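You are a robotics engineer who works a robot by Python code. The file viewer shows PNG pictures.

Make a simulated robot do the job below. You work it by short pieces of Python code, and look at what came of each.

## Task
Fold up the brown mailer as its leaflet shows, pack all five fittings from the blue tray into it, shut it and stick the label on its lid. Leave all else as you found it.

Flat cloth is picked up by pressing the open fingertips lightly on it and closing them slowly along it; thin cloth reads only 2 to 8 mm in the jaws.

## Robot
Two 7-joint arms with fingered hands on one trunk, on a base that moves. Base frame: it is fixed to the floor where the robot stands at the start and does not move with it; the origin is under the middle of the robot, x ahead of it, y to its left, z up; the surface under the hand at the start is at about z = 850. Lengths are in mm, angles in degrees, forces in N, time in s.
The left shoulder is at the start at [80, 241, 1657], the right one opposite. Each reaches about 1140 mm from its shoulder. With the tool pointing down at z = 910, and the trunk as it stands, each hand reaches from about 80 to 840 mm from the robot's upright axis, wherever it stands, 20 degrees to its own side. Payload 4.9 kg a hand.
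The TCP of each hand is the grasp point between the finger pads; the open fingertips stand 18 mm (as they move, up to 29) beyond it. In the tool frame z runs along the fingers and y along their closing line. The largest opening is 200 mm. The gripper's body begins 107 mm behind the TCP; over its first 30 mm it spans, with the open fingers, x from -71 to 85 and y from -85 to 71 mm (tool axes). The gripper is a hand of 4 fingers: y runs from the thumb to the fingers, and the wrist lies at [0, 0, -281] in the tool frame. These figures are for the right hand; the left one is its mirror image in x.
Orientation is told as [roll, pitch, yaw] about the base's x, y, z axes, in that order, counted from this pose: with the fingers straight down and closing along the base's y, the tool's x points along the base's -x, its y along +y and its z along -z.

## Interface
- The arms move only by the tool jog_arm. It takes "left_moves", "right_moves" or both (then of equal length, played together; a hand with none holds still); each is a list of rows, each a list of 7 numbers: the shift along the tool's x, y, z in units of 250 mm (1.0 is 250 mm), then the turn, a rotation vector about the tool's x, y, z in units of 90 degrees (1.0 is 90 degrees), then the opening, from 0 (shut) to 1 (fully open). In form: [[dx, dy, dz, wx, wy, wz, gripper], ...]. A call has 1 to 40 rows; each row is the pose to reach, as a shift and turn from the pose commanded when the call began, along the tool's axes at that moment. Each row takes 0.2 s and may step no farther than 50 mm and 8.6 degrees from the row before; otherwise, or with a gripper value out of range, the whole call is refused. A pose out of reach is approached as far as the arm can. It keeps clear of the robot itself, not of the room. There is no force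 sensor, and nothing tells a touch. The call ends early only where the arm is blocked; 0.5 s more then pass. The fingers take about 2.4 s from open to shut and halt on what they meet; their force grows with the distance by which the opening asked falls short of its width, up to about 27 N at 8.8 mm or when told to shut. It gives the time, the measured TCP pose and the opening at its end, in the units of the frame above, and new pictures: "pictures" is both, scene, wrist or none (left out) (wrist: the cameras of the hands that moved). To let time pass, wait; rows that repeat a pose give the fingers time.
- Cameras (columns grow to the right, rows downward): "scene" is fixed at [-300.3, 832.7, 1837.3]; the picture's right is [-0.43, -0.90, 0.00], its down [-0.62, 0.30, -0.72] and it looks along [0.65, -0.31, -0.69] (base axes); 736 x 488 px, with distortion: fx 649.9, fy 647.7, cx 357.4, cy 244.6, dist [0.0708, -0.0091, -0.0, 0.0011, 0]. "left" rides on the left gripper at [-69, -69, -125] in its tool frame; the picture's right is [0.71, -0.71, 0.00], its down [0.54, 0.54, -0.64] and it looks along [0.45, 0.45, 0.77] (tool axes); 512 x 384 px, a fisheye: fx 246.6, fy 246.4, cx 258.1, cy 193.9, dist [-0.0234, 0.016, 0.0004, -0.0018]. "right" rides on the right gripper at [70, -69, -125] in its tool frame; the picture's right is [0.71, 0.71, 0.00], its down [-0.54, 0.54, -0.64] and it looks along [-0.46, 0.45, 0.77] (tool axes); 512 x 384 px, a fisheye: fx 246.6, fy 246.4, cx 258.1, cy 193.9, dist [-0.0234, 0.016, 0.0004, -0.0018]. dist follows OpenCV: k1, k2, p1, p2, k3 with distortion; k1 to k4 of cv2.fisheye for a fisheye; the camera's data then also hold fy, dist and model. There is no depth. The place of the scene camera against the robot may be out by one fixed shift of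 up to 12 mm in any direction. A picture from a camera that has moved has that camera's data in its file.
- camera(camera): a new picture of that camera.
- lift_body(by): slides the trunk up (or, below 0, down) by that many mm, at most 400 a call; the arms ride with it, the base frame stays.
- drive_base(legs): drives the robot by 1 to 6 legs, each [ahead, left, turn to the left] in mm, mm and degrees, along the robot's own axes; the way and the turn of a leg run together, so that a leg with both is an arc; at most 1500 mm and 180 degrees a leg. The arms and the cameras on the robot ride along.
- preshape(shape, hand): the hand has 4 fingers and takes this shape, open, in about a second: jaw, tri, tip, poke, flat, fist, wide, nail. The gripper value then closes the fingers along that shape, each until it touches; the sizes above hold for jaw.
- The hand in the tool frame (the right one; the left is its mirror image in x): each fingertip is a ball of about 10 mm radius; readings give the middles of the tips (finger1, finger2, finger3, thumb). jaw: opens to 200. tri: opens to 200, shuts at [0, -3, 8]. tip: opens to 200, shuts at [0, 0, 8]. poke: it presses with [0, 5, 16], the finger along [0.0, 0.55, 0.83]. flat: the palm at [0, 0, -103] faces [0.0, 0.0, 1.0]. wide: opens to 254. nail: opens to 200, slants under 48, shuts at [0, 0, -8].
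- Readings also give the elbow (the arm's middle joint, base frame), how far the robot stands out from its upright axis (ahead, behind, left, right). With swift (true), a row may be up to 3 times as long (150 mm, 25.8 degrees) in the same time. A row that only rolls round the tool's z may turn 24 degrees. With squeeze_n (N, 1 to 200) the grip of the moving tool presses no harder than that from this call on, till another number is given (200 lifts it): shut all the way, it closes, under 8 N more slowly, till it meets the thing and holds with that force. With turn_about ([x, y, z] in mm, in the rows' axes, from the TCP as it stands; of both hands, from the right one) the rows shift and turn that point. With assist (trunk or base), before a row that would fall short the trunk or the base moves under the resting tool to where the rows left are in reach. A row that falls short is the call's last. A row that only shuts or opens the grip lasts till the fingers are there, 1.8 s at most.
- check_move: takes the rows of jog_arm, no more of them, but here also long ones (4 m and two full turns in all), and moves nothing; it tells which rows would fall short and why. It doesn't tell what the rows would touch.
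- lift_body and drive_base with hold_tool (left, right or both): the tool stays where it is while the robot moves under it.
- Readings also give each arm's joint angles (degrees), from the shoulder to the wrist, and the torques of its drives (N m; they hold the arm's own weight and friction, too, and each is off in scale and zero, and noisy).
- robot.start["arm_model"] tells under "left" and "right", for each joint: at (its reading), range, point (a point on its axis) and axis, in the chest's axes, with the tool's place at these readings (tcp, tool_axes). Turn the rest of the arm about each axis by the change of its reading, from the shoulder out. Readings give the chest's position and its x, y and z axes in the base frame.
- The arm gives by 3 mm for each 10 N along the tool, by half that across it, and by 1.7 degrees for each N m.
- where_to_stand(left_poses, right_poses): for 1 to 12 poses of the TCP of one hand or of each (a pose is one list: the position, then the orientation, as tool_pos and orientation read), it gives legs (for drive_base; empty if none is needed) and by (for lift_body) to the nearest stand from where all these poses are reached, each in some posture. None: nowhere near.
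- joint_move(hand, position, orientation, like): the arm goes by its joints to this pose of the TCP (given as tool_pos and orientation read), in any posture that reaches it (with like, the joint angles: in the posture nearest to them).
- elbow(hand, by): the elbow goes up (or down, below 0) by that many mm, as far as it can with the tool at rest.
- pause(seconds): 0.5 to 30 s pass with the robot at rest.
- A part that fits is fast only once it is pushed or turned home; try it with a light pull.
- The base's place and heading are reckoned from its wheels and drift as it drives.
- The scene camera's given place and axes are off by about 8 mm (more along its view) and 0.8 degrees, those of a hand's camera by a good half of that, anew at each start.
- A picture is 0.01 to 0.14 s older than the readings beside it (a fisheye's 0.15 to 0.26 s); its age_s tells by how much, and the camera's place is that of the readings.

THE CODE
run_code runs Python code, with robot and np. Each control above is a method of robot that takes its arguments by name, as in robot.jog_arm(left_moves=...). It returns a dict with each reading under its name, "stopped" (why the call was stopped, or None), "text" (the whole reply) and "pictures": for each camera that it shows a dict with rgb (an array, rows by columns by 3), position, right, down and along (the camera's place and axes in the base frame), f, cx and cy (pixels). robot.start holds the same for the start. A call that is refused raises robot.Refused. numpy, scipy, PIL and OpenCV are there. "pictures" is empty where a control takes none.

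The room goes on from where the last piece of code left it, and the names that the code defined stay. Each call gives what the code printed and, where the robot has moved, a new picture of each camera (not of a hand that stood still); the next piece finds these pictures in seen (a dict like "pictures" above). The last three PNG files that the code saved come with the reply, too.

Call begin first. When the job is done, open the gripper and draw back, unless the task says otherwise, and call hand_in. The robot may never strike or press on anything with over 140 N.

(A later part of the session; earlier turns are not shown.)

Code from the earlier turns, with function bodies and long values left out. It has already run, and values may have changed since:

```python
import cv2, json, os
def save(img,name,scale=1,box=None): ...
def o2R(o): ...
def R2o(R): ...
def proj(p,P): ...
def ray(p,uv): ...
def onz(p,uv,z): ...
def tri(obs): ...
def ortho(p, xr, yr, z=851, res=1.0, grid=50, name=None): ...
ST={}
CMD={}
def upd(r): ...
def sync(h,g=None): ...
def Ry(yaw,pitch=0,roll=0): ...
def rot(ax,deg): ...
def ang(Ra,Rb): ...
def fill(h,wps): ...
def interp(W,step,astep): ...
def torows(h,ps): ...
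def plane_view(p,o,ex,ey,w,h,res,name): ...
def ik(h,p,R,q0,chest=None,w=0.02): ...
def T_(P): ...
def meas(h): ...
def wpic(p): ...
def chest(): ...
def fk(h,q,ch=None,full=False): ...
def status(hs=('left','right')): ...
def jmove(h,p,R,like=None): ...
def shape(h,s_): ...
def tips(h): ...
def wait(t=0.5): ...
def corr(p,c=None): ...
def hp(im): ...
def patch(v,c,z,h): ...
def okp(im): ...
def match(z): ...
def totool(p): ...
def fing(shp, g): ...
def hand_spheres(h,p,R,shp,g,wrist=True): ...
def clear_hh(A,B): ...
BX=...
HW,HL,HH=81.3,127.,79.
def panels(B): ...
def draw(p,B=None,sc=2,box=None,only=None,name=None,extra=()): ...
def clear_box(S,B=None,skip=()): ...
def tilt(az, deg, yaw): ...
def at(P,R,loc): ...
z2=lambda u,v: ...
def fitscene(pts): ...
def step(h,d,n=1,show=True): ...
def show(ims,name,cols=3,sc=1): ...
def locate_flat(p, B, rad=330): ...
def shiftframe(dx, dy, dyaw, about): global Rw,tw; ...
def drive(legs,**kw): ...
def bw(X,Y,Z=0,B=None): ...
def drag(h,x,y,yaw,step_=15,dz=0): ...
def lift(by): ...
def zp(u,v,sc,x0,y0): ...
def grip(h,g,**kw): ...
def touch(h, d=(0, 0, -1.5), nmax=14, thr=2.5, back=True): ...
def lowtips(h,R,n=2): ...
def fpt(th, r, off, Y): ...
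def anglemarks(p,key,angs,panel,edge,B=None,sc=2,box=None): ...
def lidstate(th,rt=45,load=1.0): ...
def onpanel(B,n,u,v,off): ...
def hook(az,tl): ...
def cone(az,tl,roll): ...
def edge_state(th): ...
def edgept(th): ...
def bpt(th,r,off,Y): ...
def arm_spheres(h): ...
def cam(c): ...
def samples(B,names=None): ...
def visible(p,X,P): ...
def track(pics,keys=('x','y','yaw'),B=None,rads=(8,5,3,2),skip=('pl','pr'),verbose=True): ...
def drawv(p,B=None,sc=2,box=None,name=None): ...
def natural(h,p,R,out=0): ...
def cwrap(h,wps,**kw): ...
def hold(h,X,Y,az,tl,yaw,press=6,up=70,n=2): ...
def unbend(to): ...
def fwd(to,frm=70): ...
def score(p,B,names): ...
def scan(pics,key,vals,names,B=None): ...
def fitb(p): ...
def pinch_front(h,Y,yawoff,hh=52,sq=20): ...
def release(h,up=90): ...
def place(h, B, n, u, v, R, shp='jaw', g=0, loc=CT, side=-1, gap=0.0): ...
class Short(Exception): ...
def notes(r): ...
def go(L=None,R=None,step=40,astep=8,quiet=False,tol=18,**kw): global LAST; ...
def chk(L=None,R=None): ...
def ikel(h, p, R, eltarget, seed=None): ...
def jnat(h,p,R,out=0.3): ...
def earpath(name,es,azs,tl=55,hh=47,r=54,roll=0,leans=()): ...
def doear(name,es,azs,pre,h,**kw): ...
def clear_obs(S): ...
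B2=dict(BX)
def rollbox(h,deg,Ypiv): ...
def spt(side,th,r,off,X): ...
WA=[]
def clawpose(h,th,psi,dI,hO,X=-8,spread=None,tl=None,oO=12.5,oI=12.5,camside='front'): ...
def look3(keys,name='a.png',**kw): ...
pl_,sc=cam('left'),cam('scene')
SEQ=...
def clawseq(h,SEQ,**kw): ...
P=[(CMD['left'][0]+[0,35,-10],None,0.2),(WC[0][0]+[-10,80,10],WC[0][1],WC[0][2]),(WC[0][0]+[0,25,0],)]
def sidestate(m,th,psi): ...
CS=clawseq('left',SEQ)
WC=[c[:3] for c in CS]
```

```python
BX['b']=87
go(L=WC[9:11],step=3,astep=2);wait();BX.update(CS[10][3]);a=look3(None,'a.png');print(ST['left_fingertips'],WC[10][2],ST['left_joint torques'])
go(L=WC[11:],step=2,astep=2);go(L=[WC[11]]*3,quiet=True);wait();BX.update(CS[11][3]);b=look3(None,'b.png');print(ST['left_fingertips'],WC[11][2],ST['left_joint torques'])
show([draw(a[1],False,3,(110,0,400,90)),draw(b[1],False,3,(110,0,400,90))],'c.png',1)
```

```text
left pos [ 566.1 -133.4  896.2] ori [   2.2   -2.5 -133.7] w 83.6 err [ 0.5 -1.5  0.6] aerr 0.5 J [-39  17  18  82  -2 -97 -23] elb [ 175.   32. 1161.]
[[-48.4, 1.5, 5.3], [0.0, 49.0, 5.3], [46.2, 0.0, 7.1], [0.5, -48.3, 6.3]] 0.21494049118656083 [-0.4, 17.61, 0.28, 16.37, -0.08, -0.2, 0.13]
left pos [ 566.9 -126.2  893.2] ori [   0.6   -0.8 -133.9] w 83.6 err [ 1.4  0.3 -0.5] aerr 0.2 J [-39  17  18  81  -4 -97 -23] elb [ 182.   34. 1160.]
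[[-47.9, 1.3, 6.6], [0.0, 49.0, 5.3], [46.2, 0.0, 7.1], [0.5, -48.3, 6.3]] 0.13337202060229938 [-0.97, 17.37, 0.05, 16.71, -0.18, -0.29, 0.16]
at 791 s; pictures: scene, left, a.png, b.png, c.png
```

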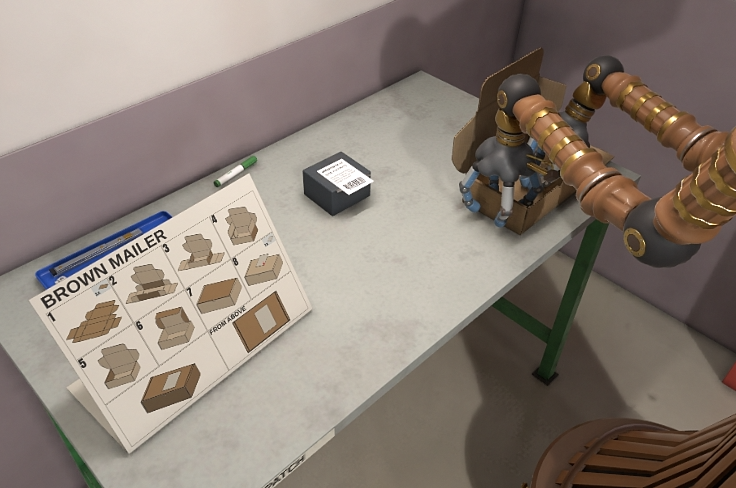

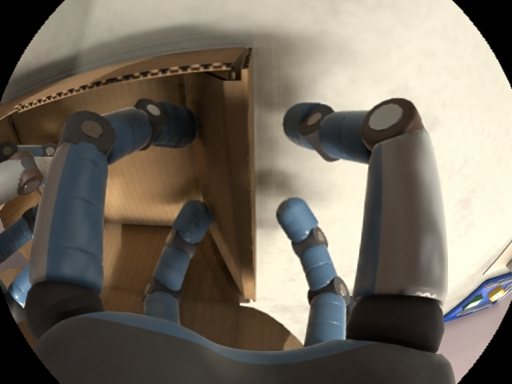

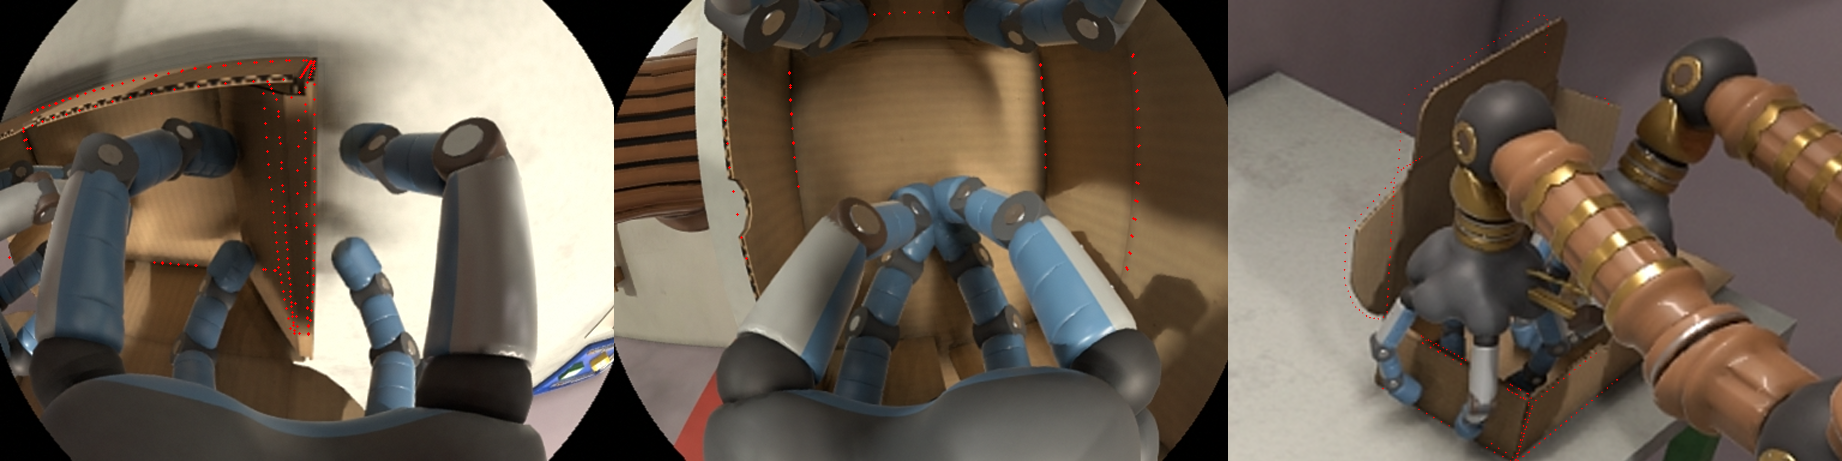

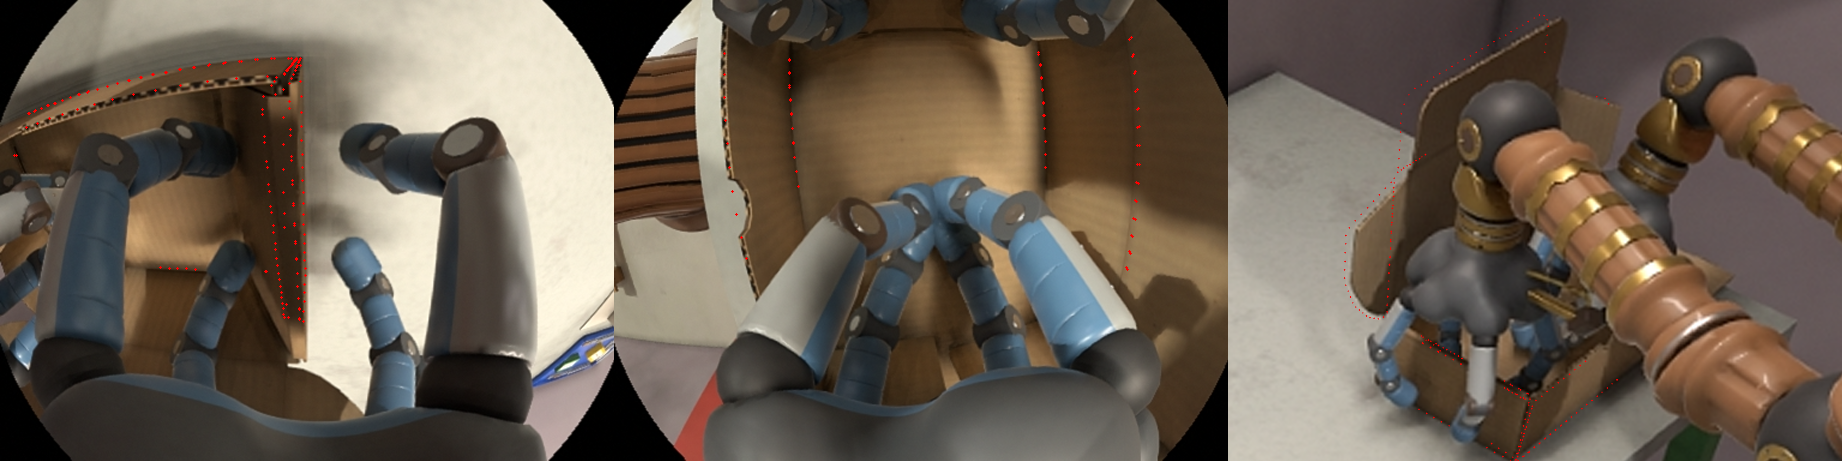

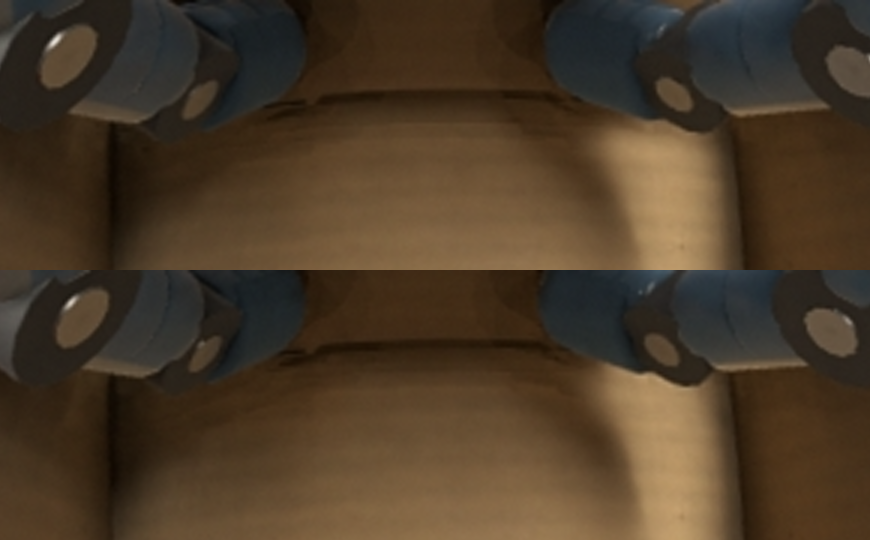

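```python
print(LAST['text'][:600])
go(L=[(None,None,0.44)]*3,quiet=True);print(ST['left_gripper_width'])
go(L=[(None,None,0.44),(None,None,0.44)],quiet=True)
r=upd(robot.jog_arm(left_moves=[[0,0,0,0,0,0,0.1]]*3));CMD['left'][2]=0.1;wait();status(['left']);print(ST['left_fingertips'])
b=look3(None,'b.png')
```

```text
clock: 790.2
left_tool_pos: [585.0, 52.2, 893.1]
left_orientation: [0.6, -0.8, -116.1]
left_gripper_width: 83.6
left_shape: jaw
left_fingertips: [[-47.9, 1.3, 6.6], [0.0, 49.0, 5.3], [46.2, 0.0, 7.1], [0.5, -48.3, 6.3]]
left_joint angles: [-38.8, 17.4, 17.7, 80.8, -4.4, -97.1, -22.6]
left_joint torques: [-0.25, 17.98, 0.42, 16.66, -0.41, -0.06, 0.17]
left_elbow: [167.4, 83.6, 1163.4]
right_tool_pos: [638.3, -92.9, 876.2]
right_orientation: [-10.8, 22.3, -119.4]
right_gripper_width: 0.1
right_shape: jaw
right_fingertips: [[11.1, 0.5, 7.7], [1.1, 8.5, 8.0], [-9.9, 1.5, 8.6], [0.4, -6.9, 9.7]]
ri
90.0
left pos [ 565.9 -124.8  892.4] ori [   0.9   -1.  -133.9] w 41.6 err [ 0.4  1.8 -1.3] aerr 0.5 J [-39  17  18  81  -4 -97 -23] elb [ 179.   32. 1162.]
[[-33.8, 2.5, 4.1], [-1.9, 34.0, 4.0], [14.5, -2.1, 3.0], [0.2, -17.0, 4.0]]
at 800 s; pictures: scene, left, b.png
```

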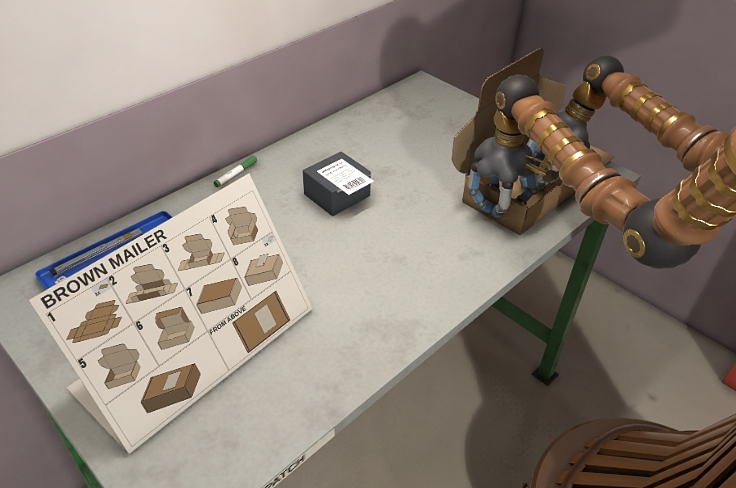

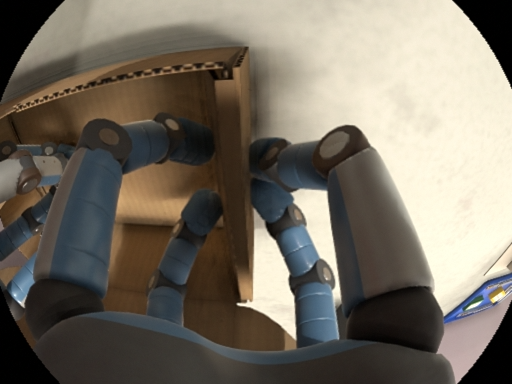

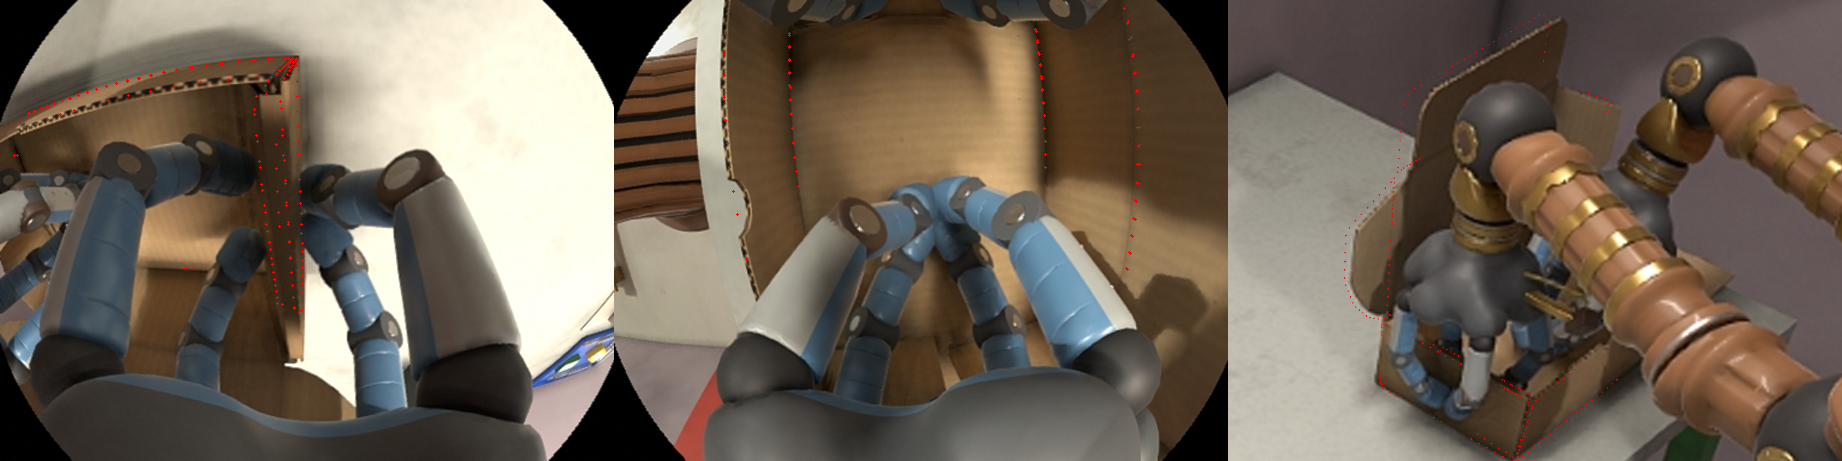

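```python
go(L=[(None,None,0.0)]*3,quiet=True);wait();print(ST['left_gripper_width'],tips('left'))
step('left',[0,2,0],3);print(ST['left_gripper_width'],tips('left'))
a=cam('left')
step('left',[0,-6,0],1)
grip('left',0.4);wait(1);b=cam('left');c=cam('right')
show([draw(a,False,3,(130,30,340,330)),draw(b,False,3,(130,30,340,330))],'a.png',2)
draw(c,False,3,(110,0,400,120),name='b.png');
```

```text
39.7 [[ 548.4 -141.8  890.5]
 [ 586.6 -140.8  890.1]
 [ 573.8 -114.6  889.9]
 [ 558.  -115.2  888.5]]
[ 565.5 -124.5  893.7] err [ 1.5  3.2 -2.5] a 0.2 tipz [890.7 890.3 890.2 889.9] tq [-3.5 20.6 -2.2 19.1  1.6 -0.3  0.2]
[ 565.5 -122.5  893.7] err [ 0.4  2.5 -2. ] a 0.3 tipz [890.4 891.1 891.  890.4] tq [-2.  19.8 -1.1 19.2  1.  -0.   0.2]
[ 565.5 -120.5  893.7] err [ 0.4  1.  -1.7] a 0.2 tipz [891.7 890.1 890.4 889.3] tq [ 0.3 18.9  0.3 19.5 -0.1 -0.1  0.2]
34.0 [[ 548.7 -137.9  891.7]
 [ 585.4 -136.9  890.1]
 [ 572.3 -113.2  890.4]
 [ 559.2 -112.2  889.3]]
[ 565.5 -126.5  893.7] err [ 0.6  5.9 -1.6] a 0.5 tipz [891.5 891.7 890.  889.4] tq [-5.2 21.6 -3.6 17.8  2.8  0.4  0.2]
left width 80.4
at 808 s; pictures: scene, left, a.png, b.png
```

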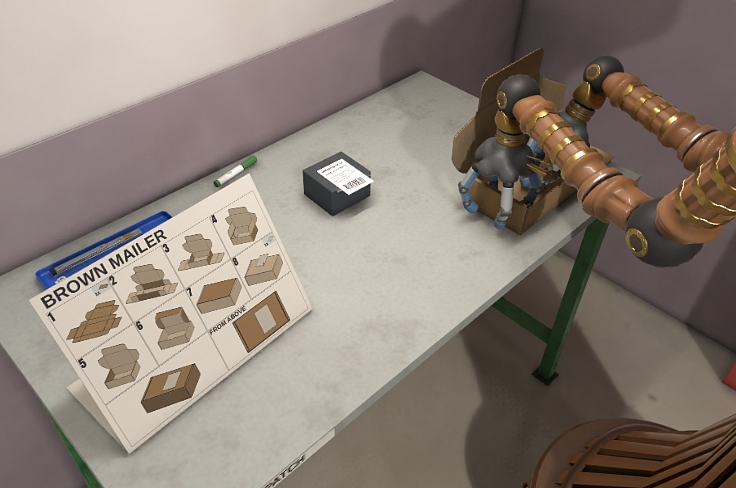

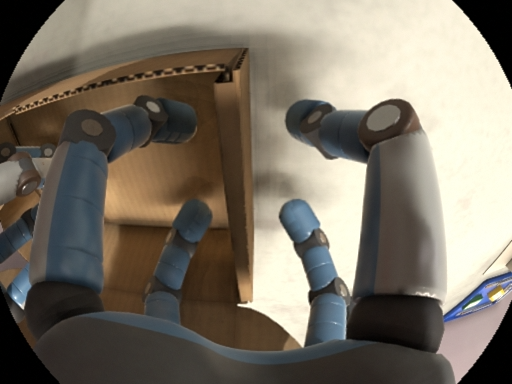

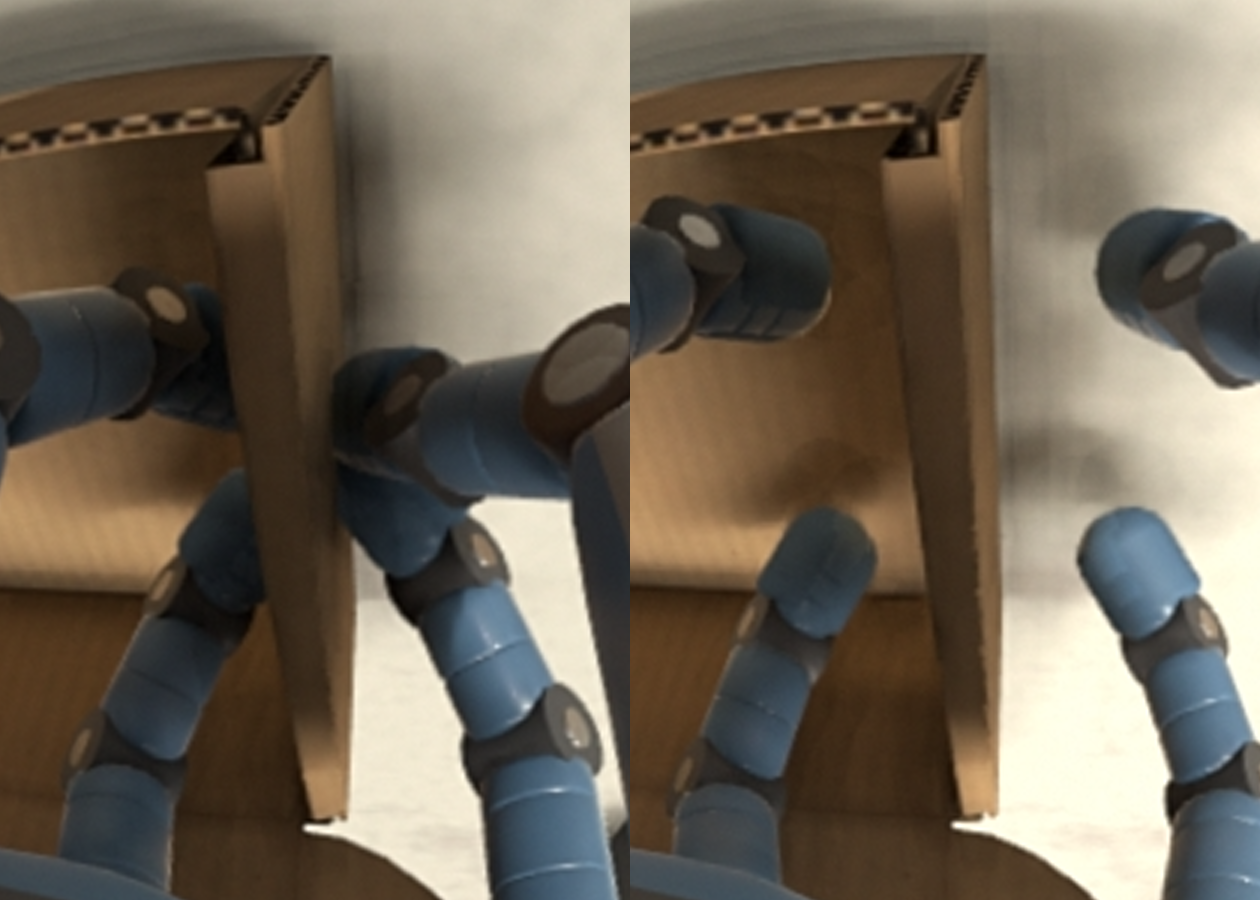

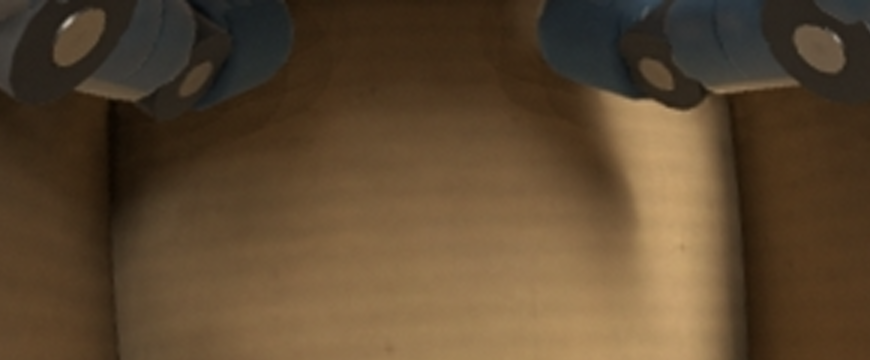

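```python
go(L=[(CMD['left'][0]+[0,0,70],),([490,-40,1010],tilt(110,25,-100))],step=20)
go(R=[(CMD['right'][0]+[0,0,20],),([545,-270,960],tilt(-105,25,-135))],step=20);wait()
BX.update(sl=90,pl=90,il=90,efl=90,ebl=90,b=89,f=89,lid=2)
pl_,pr_,sc=cam('left'),cam('right'),cam('scene');scan([sc],'lid',np.arange(-10,20,1.),['lid','t','dl'])
track([pl_,pr_,sc],['x','y','yaw','f','b','lid','sl','dr','efr','ebr'],skip=('pl','pr','efl','ebl'))
show([drawv(pl_,sc=1.5),drawv(pr_,sc=1.5)],'a.png',2)
draw(pr_,False,4,(150,0,380,130),name='b.png');drawv(sc,sc=4,box=(400,40,660,255),name='c.png');
```

```text
left pos [ 489.3  -36.9 1008.6] ori [  13.   -21.5 -102.4] w 80.1 err [-0.7  3.1 -1.4] aerr 0.1 J [ -38   -3   29  118   24 -101    7] elb [  62.  141. 1128.]
right pos [ 544.7 -272.3  957.8] ori [ -12.8   21.3 -137. ] w 0.1 err [-0.3 -2.3 -2.2] aerr 0.5 J [ -65   11   78  104   14 -104   36] elb [ 115. -282. 1140.]
{'x': 575.8, 'y': -249.1, 'yaw': 1.2, 'f': 88.9, 'b': 85.2, 'lid': 3.7, 'sl': 89.3, 'dr': 32.2, 'efr': 95.0, 'ebr': 84.0} n 583 med 0.42
at 813 s; pictures: scene, right, left, a.png, b.png, c.png
```

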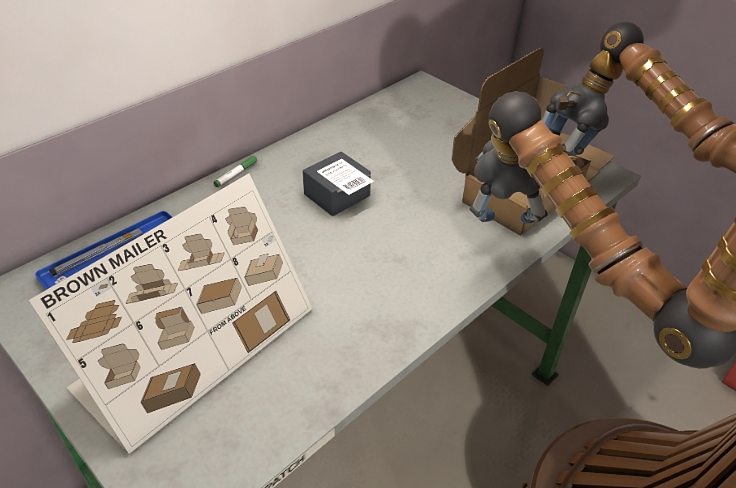

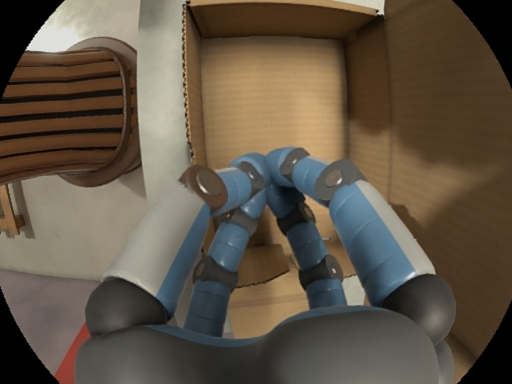

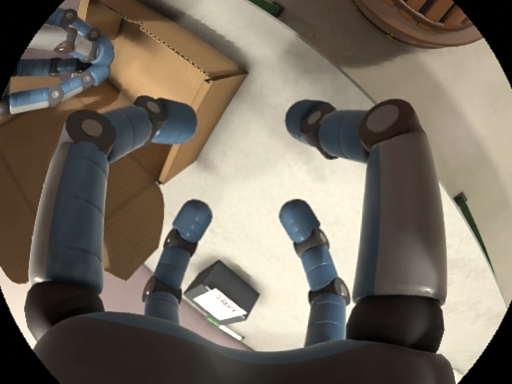

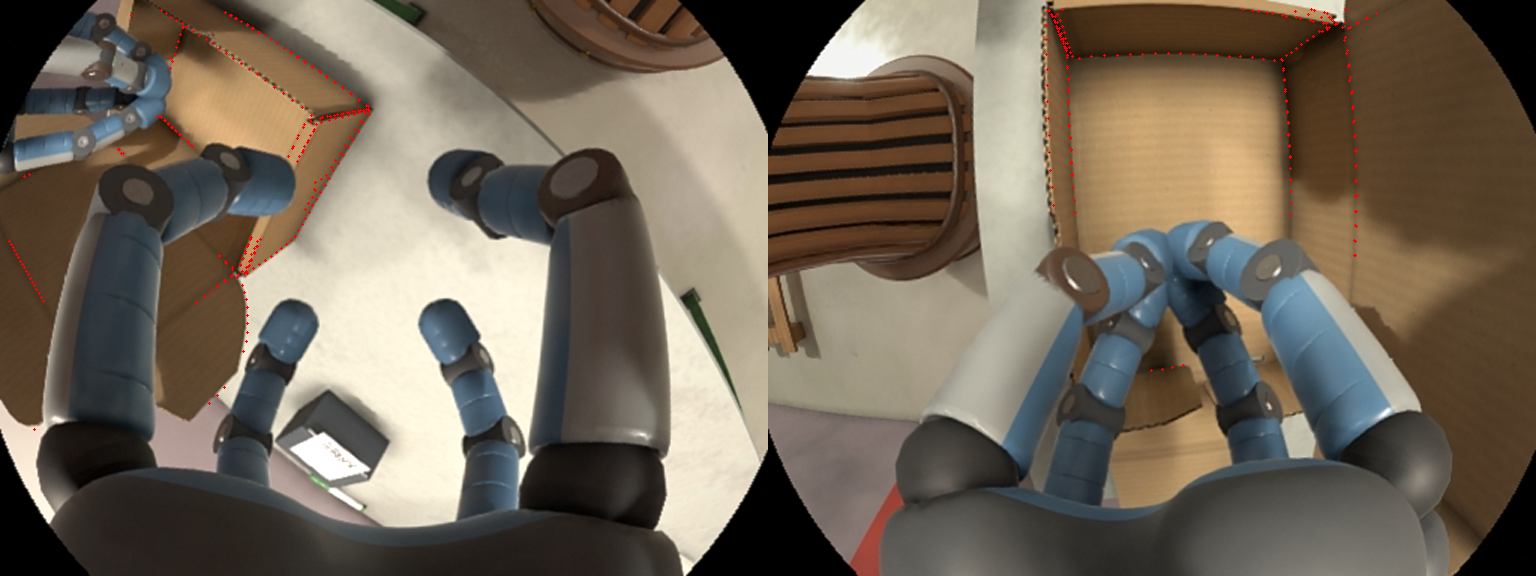

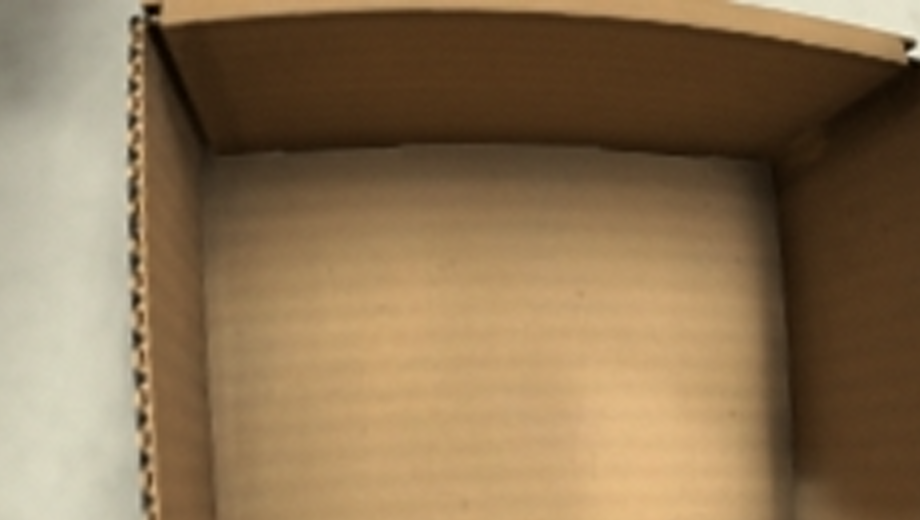

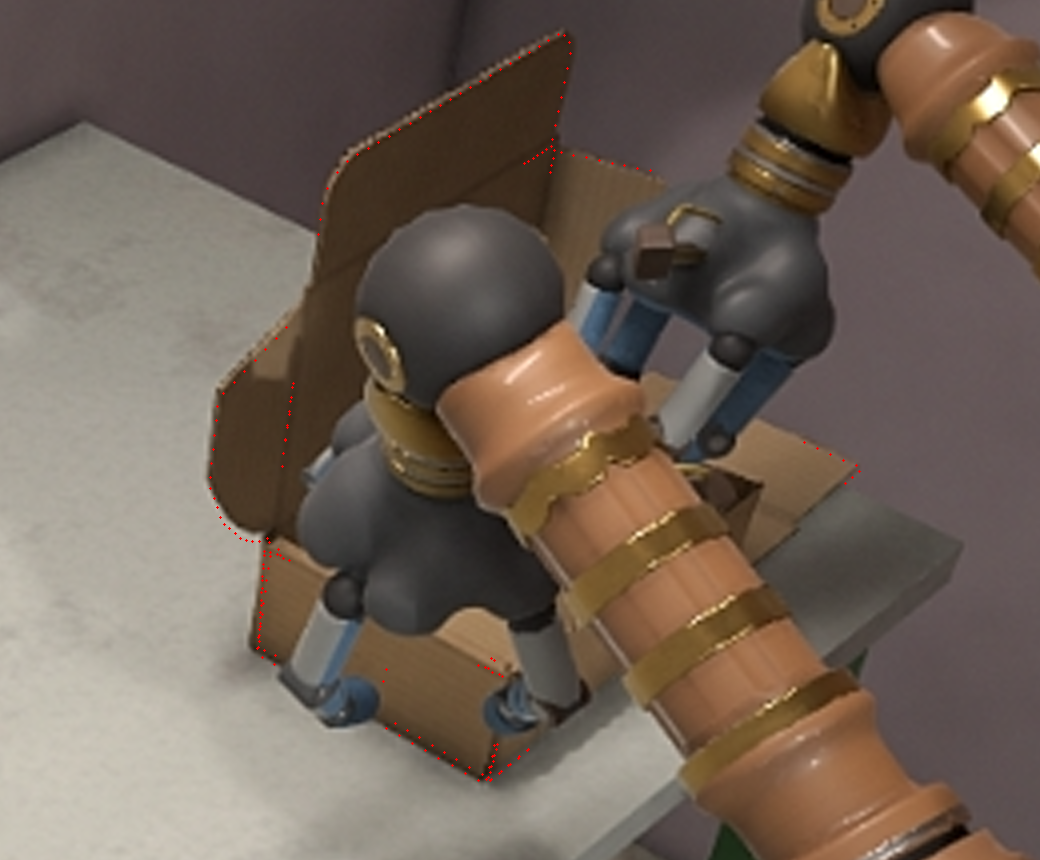

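```python
go(R=[([520,-400,1020],tilt(-105,25,-135))],L=[([470,-100,1010],Ry(-60))])
drive([[25,-55,0]])
jnat('left',[490,-190,1000],Ry(-45))
pl_,pr_,sc=cam('left'),cam('right'),cam('scene')
B2=dict(BX);track([pl_,pr_],['x','y','yaw'],B2,skip=('pl','pr','efl','ebl'));track([sc],['x','y','yaw'],skip=('pl','pr','efl','ebl'))
shiftframe(BX['x']-B2['x'],BX['y']-B2['y'],0,(0,0));BX['yaw']=B2['yaw']
pinch_front('left',45,-45);drag('left',575,-288,0);release('left',80);grip('left',0)
go(L=[([535,-235,990],tilt(105,22,-48))]);wait()
pl_,pr_,sc=look3(['x','y','yaw','f','b','lid','dr','efr','ebr'],skip=('pl','pr','efl','ebl'))
```

```text
left pos [ 469.5  -97.9 1007.5] ori [ -0.1   0.1 -60.1] w 80.0 err [-0.5  2.1 -2.5] aerr 0.2 J [  86  -37  -88  110  -38 -104   20] elb [  61. -138. 1216.]
right pos [ 520.  -402.3 1019.5] ori [ -13.1   21.4 -137.3] w 0.1 err [-0.  -2.3 -0.5] aerr 0.2 J [  13    6    8  110   27 -115   36] elb [ 119. -378. 1134.]
None
base [ -16. -164.    0.] -0.3
like [  27.2   21.9  -73.2  106.    22.6 -111.    98.3] 0.1 [ 239.  121. 1168.]
Traceback (most recent call last):
  File "code93", line 4, in <module>
    jnat('left',[490,-190,1000],Ry(-45))
    ~~~~^^^^^^^^^^^^^^^^^^^^^^^^^^^^^^^^
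  File "code72", line 14, in jnat
    sg=1 if h=='left' else -1;q,e=ikel(h,p,R,np.array([-0.6,sg*out,-0.7]));print('like',q,e,fk(h,q,full=True)[2][3].round());jmove(h,p,R,q)
                                                                                                                             ~~~~~^^^^^^^^^
  File "code13", line 23, in jmove
    r=upd(robot.joint_move(hand=h,position=list(map(float,Rw.T@(np.array(p,float)-tw))),orientation=list(map(float,R2o(Rw.T@R))),**kw))
          ~~~~~~~~~~~~~~~~^^^^^^^^^^^^^^^^^^^^^^^^^^^^^^^^^^^^^^^^^^^^^^^^^^^^^^^^^^^^^^^^^^^^^^^^^^^^^^^^^^^^^^^^^^^^^^^^^^^^^^^^^^^^
Refused: it found no way there; nothing moved
at 824 s; pictures: scene, right, left
```

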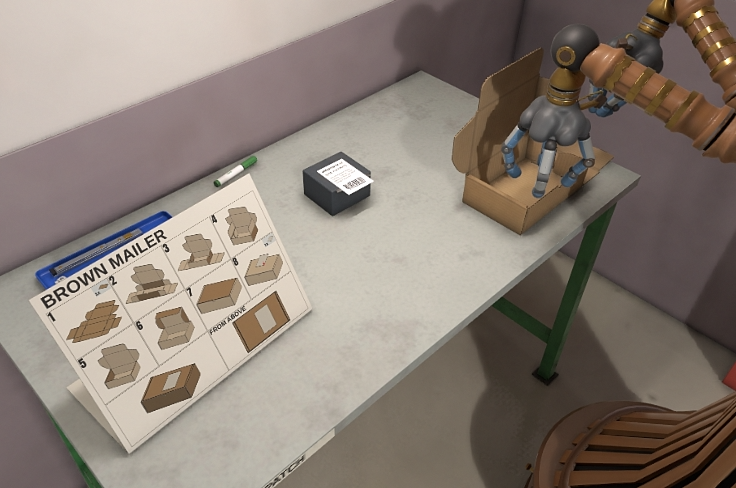

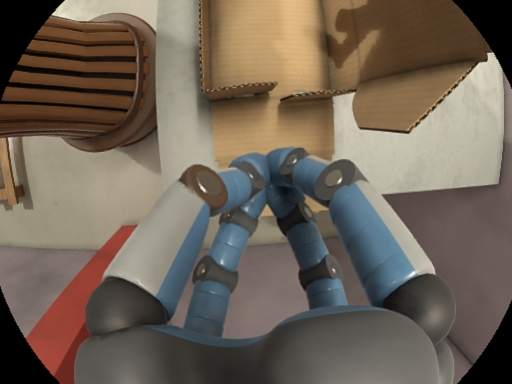

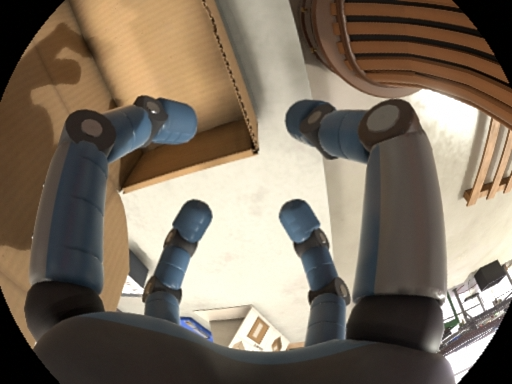

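```python
status()
lift(40)
go(L=[([480,0,1010],tilt(110,15,-70))])
try:
    jnat('left',[500,40,1000],tilt(110,20,-70),out=0.2)
except robot.Refused as e: print(e)
```

```text
left pos [ 492.7 -154.1 1007.2] ori [ -0.1   0.1 -60.1] w 80.0 err [0. 0. 0.] aerr 0.0 J [  86  -37  -88  110  -38 -104   20] elb [  88. -192. 1218.]
right pos [ 545.1 -458.1 1020.2] ori [ -13.1   21.4 -137.3] w 0.1 err [0. 0. 0.] aerr 0.0 J [  13    6    8  110   27 -115   36] elb [ 148. -433. 1138.]
left pos [ 4.7600e+02 -8.0000e-01  1.0131e+03] ori [  0.  -15.2 -69.8] w 80.0 err [-4.  -0.8  3.1] aerr 0.3 J [  88  -30  -65  119  -13 -106   -9] elb [  94. -135. 1222.]
like [ -21.2   -5.3   27.2  113.6   22.4 -102.7   20.6] 0.0 [  65.   94. 1169.]
left pos [ 499.5   41.  1001.6] ori [ -0.2 -19.8 -69.7] w 80.0 err [-0.5  1.   1.6] aerr 0.4 J [ -18   -6   24  115   22 -103   21] elb [  60.   97. 1165.]
at 835 s; pictures: scene, right, left
```

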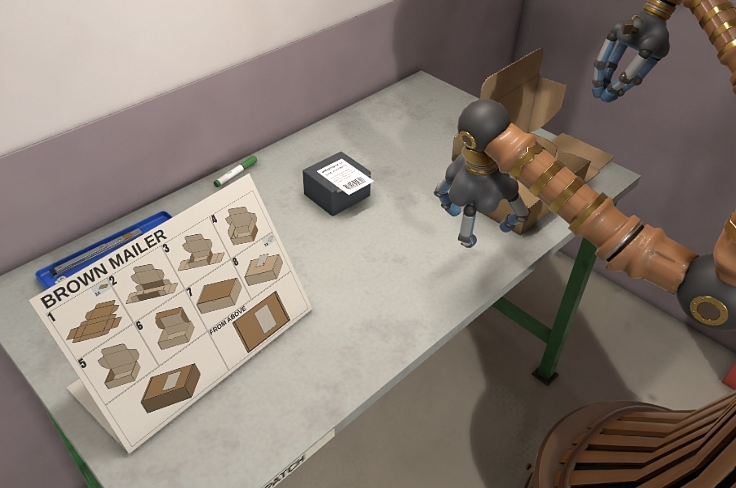

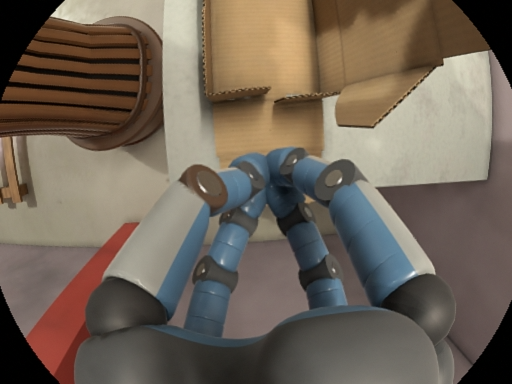

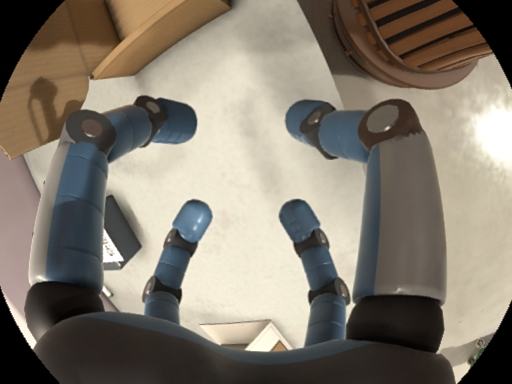

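```python
SK=('pl','pr','efl','ebl')
grip('left',0.35)
go(L=[([530,-110,1000],tilt(130,10,-135))]);wait()
pl_,pr_,sc=cam('left'),cam('right'),cam('scene')
B2=dict(BX);track([pl_,pr_],['x','y','yaw','dr','efr','ebr'],B2,skip=SK);track([sc],['x','y','yaw'],skip=SK)
shiftframe(BX['x']-B2['x'],BX['y']-B2['y'],0,(0,0));BX.update(yaw=B2['yaw'],dr=B2['dr'],efr=B2['efr'],ebr=B2['ebr'])
def pinch_side(h,X=-15,hh=48,sq=20,tl=6):
    sy=1 if h=='left' else -1;R=tilt(180+BX['yaw'],tl,(-135 if h=='left' else -45)+BX['yaw']);p=at(bw(X,sy*(HL-4),hh),R,[0,0,8])
    S=hand_spheres(h,p,R,'jaw',0.35);print(clear_box(S))
    cwrap(h,[(p-80*R[:,2],R,0.35)],quiet=True);grip(h,0.35);cwrap(h,[(p,R)],step=20);grip(h,0.0,squeeze_n=sq)
pinch_side('left');drag('left',575,-288,0);grip('left',0.35,squeeze_n=200);go(L=[(CMD['left'][0]+[-8,0,80],)],quiet=True);grip('left',0)
go(L=[([535,-235,990],tilt(105,22,-48))]);wait()
pl_,pr_,sc=look3(['x','y','yaw','f','b','lid','dr','efr','ebr'],skip=SK)
```

```text
left width 69.1
left pos [ 530.9 -109.6 1000.6] ori [   9.8   -0.9 -135.1] w 69.2 err [0.9 0.4 0.6] aerr 0.2 J [ -31    2   12  109    5 -102  -25] elb [ 114.   56. 1172.]
{'x': 575.7, 'y': -249.4, 'yaw': 1.0, 'dr': 41.8, 'efr': 93.7, 'ebr': 84.3} n 608 med 0.53
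{'x': 578.0, 'y': -251.1, 'yaw': 0.3} n 296 med 0.47
{'f': 3.7, 'sl': 14.7, 'il': 15.9, 'efl': 17.0, 'ebl': 17.0, 'pl': 24.5}
left width 69.2
left pos [ 561.7 -129.1  907.4] ori [   4.2    4.4 -133.9] w 69.2 err [ 1.6 -0.7 -0.1] aerr 0.2 J [-32   6   9  91  -4 -92 -21] elb [ 145.   31. 1175.]
left width 19.8
left pos [ 558.7 -163.9  907.7] ori [   4.     4.6 -134.9] w 19.9 err [-0.4  1.1  0.2] aerr 0.4 J [-34   8   7  89  -4 -91 -19] elb [ 154.   23. 1180.]
left width 70.6
left width 0.0
left pos [ 536.7 -234.7  990.4] ori [-10.5 -19.3 -46.3] w 0.0 err [1.7 0.3 0.4] aerr 0.3 J [-43   5  19 102  15 -92  68] elb [ 134.   31. 1176.]
{'x': 575.7, 'y': -288.3, 'yaw': 1.2, 'f': 86.9, 'b': 85.9, 'lid': 2.6, 'dr': 42.4, 'efr': 94.9, 'ebr': 84.0} n 838 med 0.48
at 855 s; pictures: scene, left, a.png
```

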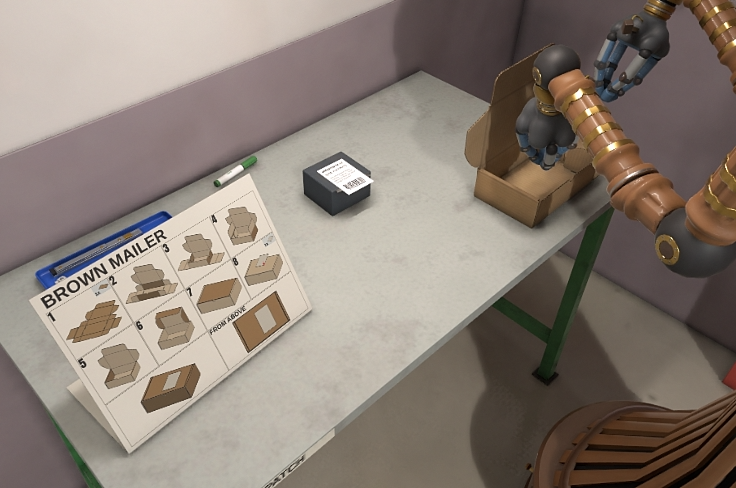

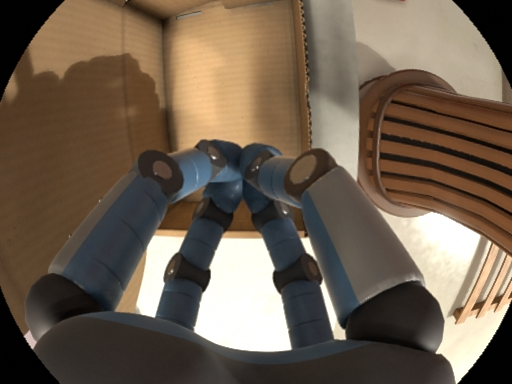

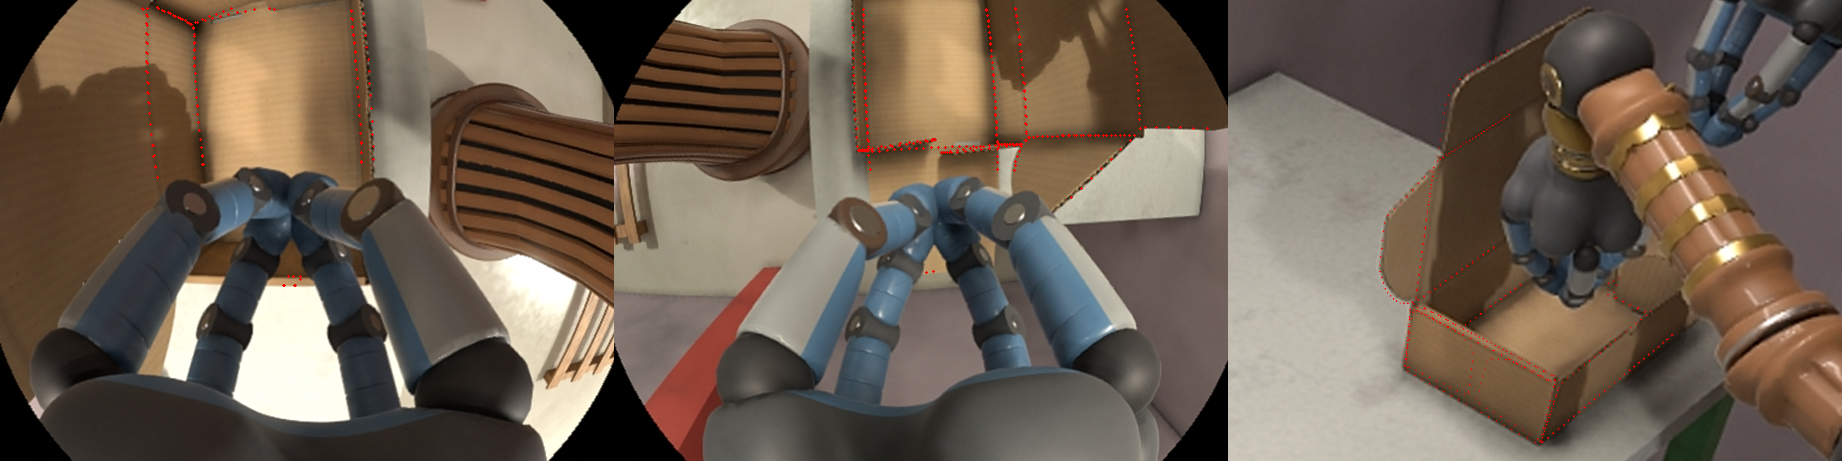

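```python
Rh=tilt(105,20,-48);print(clear_box(hand_spheres('left',at(bw(-5,25,12),Rh,lowtips('left',Rh,2)),Rh,'jaw',0)))
hold('left',-5,25,105,20,-48,press=6);HOLD=arm_spheres('left')
WD=[];BD=[]
for dr,lid in[(46,3),(28,0),(12,-13),(-3,-24),(-18,-35),(-30,-44)]:
    B=dict(BX,dr=dr,lid=lid);R=tilt(185,np.interp(lid,[-44,0],[48,62]),-135);p,off=place('right',B,'dr',68,-46,R,side=1);WD.append((p,R));BD.append(B);S=hand_spheres('right',p,R,'jaw',0)
    print(dr,lid,p.round(),round(off),clear_box(S,B),round(clear_hh(S,HOLD)),(R@[70,-69,0]).round())
P=[([500,-480,1040],tilt(-150,40,-135)),(WD[0][0]+[-40,0,20],WD[0][1])]
chk(R=P+WD)
```

```text
{'base': 2.1, 'il': 18.8, 'pl': 20.4, 'f': 22.3}
left touch after 6 err [ 0.8 -0.8  4.8] tipz [871.7 866.4 864.3 869.3]
left pos [ 568.6 -267.   875.7] ori [ -8.9 -17.9 -46.6] w 0.0 err [ 0.9 -0.6 10.5] aerr 0.5 J [-42  11  18  79  12 -76  65] elb [1.630e+02 1.000e+00 1.185e+03]
46 3 [ 612. -424. 1003.] 20 {'dr': 1.4} 31 [-4. 98.  8.]
28 0 [ 626. -438. 1004.] 17 {'dr': 1.5} 25 [-4. 98.  8.]
12 -13 [ 656. -447. 1006.] 14 {'dr': 1.5} 21 [-4. 98.  8.]
-3 -24 [ 683. -451.  999.] 11 {'dr': 1.5} 26 [-3. 98.  8.]
-18 -35 [ 704. -452.  987.] 12 {'dr': 1.5, 'lid': 24.5} 35 [-3. 98.  7.]
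-30 -44 [ 717. -451.  973.] 15 {'dr': 1.5, 'lid': 18.5} 44 [-2. 98.  7.]
every row is in reach
at 861 s; pictures: scene, left
```

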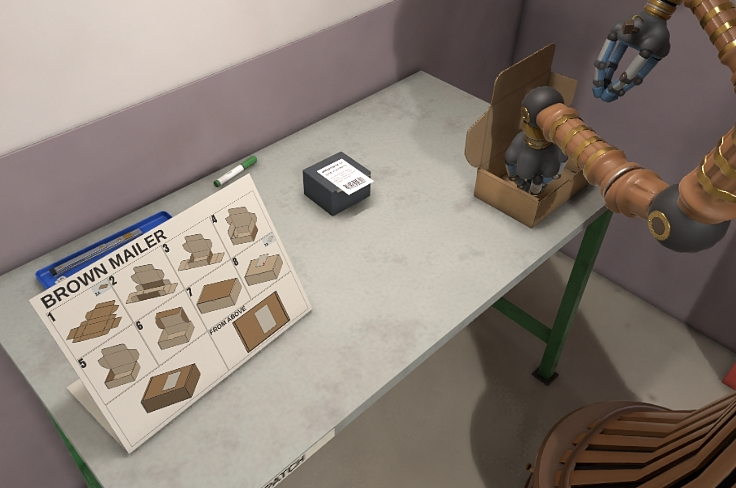

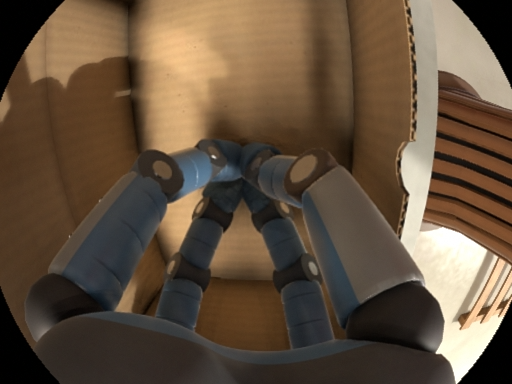

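```python
WD=[];BD=[]
for dr,lid in[(46,3),(28,0),(12,-13),(-3,-24),(-18,-35),(-30,-44)]:
    B=dict(BX,dr=dr,lid=lid);R=tilt(187,np.interp(lid,[-44,0],[48,62]),-218);p,off=place('right',B,'dr',68,-44,R,side=1);WD.append((p,R));BD.append(B)
P=[([500,-480,1060],tilt(-150,40,-170)),(WD[0][0]+[-45,0,25],WD[0][1])]
if chk(R=P+WD):
    go(R=P);ims=[]
    for i in(2,3):
        go(R=WD[:3] if i==2 else WD[3:4],step=6);wait(1);pr_,sc=cam('right'),cam('scene');B=dict(BD[i])
        scan([sc],'lid',np.arange(-50,10,1.5),['lid','t','dl'],B);scan([sc,pr_],'dr',np.arange(-40,50,2.),['dr'],B);print(B['lid'],B['dr'],ST['right_joint torques'])
        ims+=[drawv(pr_,B,1.2),cv2.resize(drawv(sc,B,sc=4,box=(420,20,680,215)),(614,461))]
    show(ims,'a.png',2)
```

```text
every row is in reach
right pos [ 567.3 -421.8 1028.4] ori [-52.9  38.6 122.2] w 0.1 err [-0.3 -0.2  0.5] aerr 0.1 J [ 71 -35 -32 116  40 -53  62] elb [  15. -181. 1234.]
right pos [ 656.8 -445.8 1007.9] ori [-48.6  36.8 124.9] w 0.1 err [ 0.5 -0.3  1.5] aerr 0.2 J [ 81 -24 -49 106  29 -51  76] elb [  71. -253. 1197.]
-3.5 -2.0 [-1.85, -3.01, -8.45, 9.97, 0.97, 1.19, 0.17]
right pos [ 682.4 -451.2  998.9] ori [-44.7  34.9 127.3] w 0.1 err [-0.3 -1.9 -0.5] aerr 0.2 J [ 86 -19 -58 103  23 -52  84] elb [  93. -278. 1189.]
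-9.5 -26.0 [-2.08, -3.52, -9.74, 9.74, 1.29, 1.03, 0.18]
at 874 s; pictures: scene, right, a.png
```

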